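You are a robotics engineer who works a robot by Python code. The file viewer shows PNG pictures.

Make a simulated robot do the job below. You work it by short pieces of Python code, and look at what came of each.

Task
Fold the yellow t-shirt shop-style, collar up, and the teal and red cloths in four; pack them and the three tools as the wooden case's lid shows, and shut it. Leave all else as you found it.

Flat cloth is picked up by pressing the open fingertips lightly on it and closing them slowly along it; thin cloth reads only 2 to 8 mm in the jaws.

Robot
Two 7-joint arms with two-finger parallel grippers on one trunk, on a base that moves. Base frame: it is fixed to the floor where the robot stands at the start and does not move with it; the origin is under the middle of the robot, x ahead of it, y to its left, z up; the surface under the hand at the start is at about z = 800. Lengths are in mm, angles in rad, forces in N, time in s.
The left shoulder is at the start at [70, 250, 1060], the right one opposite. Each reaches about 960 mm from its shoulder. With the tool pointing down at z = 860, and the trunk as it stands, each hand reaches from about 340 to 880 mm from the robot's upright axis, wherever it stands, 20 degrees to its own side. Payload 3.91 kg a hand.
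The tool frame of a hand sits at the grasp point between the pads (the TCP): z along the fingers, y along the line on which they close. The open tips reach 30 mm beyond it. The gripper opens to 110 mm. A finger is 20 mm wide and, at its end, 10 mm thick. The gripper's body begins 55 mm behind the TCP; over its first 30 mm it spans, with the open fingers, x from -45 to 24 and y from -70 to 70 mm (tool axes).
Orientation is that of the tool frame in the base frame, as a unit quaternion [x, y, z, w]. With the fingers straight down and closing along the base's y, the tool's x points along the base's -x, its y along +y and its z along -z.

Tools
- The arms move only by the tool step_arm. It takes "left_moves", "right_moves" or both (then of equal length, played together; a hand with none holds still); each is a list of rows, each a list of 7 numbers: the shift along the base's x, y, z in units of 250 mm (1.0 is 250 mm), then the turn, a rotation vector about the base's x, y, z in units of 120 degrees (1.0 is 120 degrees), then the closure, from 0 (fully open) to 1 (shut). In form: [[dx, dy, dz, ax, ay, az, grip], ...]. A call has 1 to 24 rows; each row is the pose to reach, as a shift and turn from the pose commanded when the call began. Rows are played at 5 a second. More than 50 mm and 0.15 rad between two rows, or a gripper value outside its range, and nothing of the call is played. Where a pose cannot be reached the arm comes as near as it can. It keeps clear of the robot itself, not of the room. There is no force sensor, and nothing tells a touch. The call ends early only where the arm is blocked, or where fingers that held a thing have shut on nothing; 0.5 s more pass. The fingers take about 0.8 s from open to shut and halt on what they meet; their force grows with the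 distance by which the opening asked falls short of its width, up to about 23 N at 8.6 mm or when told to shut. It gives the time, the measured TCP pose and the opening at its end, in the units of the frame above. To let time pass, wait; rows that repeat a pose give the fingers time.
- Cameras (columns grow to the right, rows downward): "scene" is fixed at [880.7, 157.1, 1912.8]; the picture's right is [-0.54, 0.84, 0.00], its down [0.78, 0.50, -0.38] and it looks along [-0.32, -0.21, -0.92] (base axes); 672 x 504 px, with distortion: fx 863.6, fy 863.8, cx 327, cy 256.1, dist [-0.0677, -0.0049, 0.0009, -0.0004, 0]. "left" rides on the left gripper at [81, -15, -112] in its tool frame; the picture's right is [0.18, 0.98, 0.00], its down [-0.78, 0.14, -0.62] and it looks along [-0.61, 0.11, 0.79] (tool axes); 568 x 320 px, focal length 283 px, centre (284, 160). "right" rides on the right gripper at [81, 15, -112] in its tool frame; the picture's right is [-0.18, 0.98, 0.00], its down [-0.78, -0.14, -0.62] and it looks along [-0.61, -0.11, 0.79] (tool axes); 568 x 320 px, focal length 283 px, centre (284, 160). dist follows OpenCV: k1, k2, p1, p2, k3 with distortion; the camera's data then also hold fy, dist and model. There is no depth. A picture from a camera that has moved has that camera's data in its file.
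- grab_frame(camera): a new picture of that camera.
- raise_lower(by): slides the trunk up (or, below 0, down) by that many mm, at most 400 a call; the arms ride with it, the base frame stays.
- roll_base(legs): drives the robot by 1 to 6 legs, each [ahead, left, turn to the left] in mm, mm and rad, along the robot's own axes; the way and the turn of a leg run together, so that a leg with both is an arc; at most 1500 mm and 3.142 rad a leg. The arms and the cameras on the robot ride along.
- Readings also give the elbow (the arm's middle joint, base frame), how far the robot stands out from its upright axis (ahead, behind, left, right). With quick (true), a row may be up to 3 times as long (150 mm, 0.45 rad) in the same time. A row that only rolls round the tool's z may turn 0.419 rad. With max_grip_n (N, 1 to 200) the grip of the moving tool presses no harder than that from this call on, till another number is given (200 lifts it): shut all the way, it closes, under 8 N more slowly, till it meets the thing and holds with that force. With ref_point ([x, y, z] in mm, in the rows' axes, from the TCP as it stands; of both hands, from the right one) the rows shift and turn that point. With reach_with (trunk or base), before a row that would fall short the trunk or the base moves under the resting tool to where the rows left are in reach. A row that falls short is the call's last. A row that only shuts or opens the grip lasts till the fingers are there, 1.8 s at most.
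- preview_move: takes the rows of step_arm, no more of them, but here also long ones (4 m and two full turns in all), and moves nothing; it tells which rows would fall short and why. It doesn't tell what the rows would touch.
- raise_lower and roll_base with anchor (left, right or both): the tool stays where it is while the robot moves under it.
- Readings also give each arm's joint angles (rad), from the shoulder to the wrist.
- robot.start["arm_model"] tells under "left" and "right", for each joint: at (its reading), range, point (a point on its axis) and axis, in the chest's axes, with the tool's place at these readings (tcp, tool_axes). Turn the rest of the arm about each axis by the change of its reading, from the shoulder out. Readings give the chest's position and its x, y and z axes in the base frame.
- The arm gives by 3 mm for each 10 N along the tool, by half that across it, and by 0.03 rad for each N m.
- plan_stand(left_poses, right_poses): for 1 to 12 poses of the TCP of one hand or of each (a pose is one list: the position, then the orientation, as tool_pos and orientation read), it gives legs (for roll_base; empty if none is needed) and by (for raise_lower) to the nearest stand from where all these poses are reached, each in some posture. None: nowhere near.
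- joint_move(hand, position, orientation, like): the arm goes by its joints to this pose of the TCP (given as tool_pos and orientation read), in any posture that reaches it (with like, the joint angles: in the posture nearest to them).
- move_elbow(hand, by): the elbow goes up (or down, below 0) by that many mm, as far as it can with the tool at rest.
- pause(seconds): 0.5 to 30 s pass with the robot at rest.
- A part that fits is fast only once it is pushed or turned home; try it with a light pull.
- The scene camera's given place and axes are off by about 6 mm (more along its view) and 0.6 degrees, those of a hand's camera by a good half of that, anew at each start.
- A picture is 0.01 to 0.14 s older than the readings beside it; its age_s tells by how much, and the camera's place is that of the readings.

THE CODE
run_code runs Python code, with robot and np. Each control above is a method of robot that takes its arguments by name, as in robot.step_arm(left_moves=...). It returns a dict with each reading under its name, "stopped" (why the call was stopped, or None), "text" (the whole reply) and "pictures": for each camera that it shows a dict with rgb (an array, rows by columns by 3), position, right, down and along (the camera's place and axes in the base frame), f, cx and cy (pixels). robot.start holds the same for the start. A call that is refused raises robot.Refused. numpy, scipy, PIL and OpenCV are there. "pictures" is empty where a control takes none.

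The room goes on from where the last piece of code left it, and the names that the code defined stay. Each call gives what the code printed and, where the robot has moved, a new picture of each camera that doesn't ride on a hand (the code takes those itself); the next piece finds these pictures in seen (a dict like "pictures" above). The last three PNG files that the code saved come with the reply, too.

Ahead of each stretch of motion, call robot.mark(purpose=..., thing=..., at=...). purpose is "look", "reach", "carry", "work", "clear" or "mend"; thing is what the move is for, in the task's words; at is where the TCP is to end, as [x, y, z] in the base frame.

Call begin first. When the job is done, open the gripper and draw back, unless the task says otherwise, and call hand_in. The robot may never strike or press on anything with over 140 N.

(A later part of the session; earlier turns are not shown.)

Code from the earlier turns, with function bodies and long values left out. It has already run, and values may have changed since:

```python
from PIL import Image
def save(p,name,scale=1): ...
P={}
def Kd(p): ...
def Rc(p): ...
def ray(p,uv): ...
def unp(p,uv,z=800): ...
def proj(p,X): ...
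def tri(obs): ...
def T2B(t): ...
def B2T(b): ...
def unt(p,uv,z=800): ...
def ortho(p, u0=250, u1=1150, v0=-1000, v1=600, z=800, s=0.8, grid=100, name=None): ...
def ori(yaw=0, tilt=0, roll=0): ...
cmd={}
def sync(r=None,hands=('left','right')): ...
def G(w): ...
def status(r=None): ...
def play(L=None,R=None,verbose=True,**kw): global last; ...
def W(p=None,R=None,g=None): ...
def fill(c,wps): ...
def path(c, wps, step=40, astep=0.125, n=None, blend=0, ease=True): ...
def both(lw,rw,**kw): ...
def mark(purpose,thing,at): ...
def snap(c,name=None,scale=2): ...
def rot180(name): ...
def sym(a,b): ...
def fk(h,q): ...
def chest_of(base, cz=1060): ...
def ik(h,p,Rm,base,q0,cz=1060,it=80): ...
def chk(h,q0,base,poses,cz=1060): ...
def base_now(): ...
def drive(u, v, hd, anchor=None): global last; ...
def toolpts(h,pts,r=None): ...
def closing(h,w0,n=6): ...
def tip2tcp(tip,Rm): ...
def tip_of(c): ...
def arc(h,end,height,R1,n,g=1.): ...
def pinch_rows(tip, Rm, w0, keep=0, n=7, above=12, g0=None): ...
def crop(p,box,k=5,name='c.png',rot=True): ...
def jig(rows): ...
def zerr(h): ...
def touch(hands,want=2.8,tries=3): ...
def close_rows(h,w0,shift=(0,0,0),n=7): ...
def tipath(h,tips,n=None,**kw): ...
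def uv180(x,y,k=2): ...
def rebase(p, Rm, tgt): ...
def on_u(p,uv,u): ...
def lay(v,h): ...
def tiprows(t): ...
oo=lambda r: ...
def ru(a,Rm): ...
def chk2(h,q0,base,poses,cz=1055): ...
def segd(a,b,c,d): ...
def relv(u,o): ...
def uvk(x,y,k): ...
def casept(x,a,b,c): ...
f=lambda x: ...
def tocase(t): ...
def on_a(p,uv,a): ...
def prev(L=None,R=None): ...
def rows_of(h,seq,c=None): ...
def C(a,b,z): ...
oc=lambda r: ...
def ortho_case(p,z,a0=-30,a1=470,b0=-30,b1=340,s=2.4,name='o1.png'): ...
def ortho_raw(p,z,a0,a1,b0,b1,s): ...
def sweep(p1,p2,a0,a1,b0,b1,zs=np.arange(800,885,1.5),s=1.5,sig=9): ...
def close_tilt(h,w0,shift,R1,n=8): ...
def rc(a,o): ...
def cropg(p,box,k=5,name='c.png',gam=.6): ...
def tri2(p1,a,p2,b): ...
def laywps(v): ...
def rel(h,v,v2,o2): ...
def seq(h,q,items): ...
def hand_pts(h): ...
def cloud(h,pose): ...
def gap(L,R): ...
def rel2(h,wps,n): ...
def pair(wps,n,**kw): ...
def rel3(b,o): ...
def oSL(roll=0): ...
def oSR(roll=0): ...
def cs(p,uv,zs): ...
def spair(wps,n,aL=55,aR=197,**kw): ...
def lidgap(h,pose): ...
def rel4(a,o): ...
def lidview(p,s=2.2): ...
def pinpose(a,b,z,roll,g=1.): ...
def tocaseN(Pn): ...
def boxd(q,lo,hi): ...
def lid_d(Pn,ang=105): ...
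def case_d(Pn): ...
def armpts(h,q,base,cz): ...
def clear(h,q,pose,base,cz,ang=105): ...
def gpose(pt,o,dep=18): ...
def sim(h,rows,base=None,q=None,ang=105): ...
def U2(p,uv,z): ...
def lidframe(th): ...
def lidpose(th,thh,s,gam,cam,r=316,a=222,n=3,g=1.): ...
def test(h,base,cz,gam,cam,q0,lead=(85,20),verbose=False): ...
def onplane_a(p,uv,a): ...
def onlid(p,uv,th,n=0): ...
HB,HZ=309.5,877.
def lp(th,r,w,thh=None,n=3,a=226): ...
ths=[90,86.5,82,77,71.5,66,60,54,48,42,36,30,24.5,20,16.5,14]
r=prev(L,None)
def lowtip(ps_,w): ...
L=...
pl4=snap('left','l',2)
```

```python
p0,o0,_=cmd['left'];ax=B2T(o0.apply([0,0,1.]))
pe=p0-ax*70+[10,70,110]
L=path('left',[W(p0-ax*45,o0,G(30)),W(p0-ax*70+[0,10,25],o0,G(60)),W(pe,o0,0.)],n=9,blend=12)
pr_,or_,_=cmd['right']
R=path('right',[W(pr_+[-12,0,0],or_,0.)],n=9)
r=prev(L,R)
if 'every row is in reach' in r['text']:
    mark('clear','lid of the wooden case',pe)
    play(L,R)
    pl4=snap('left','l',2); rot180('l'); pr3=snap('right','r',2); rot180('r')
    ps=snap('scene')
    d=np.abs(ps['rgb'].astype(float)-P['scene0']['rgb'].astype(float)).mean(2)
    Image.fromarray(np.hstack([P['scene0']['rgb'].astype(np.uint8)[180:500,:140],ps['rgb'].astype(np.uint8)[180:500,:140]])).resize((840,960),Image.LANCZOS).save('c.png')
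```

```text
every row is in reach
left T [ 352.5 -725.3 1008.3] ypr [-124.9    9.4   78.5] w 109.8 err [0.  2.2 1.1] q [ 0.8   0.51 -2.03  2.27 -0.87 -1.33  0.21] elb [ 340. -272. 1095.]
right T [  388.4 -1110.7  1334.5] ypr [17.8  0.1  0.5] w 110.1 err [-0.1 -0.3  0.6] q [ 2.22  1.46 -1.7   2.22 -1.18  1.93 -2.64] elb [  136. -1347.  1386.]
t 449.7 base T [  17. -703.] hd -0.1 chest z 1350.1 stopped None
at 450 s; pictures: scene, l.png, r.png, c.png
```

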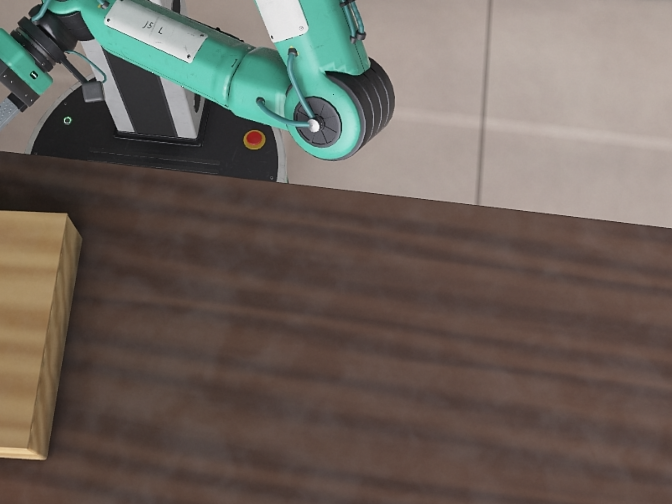

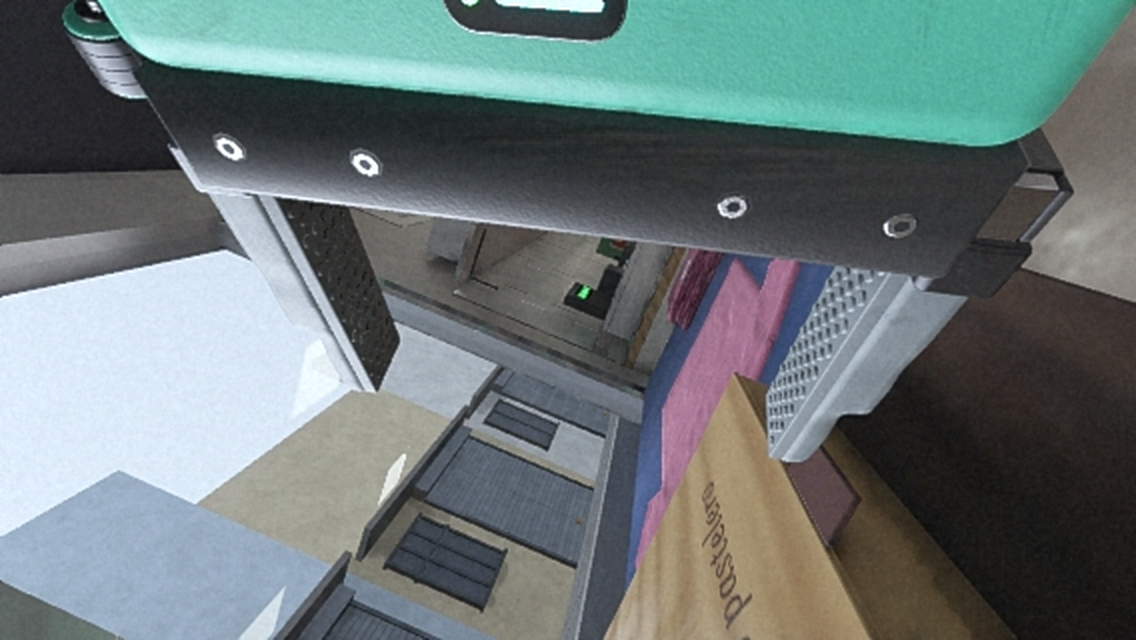

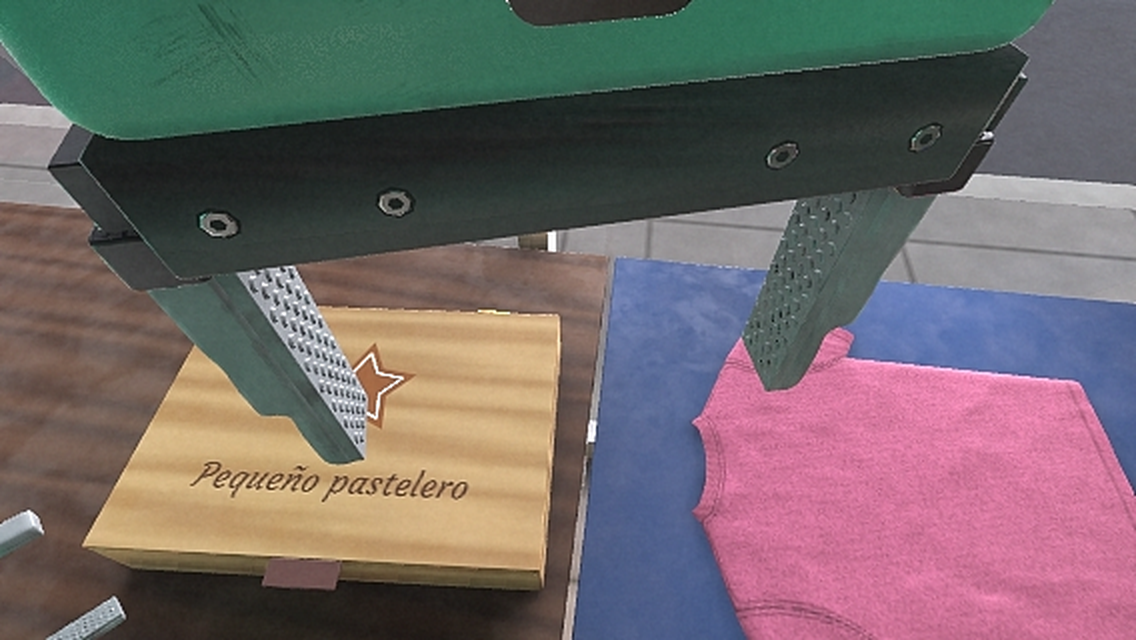

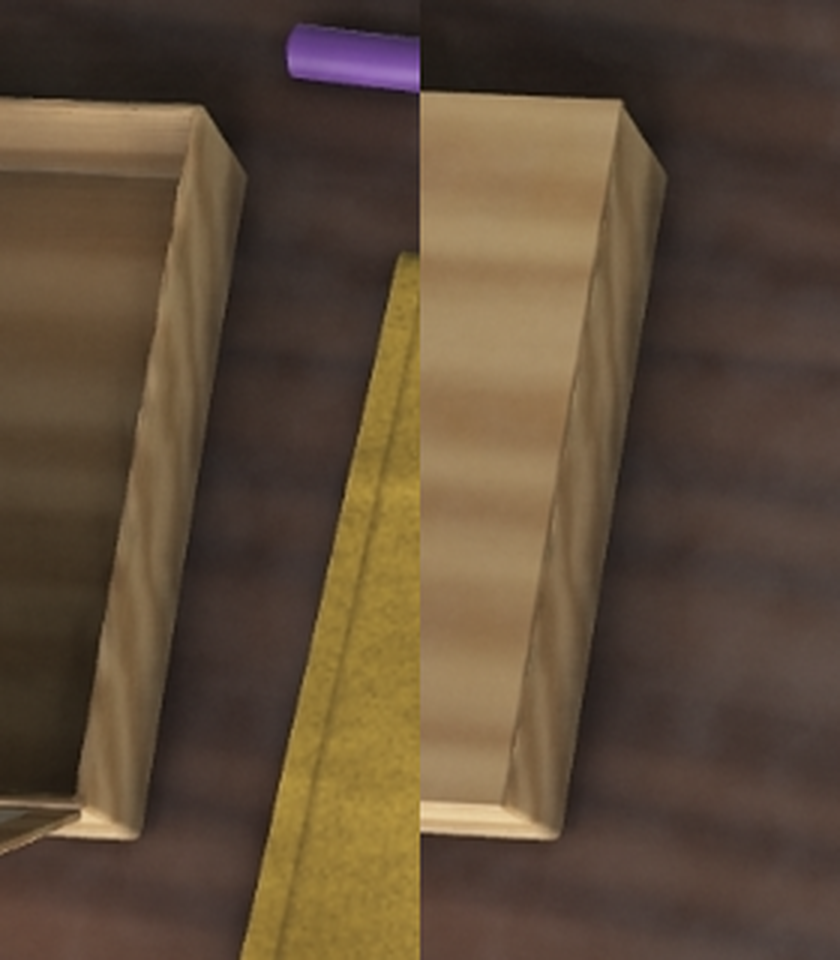

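Request:
hand_in()

```text
Handed in.
```

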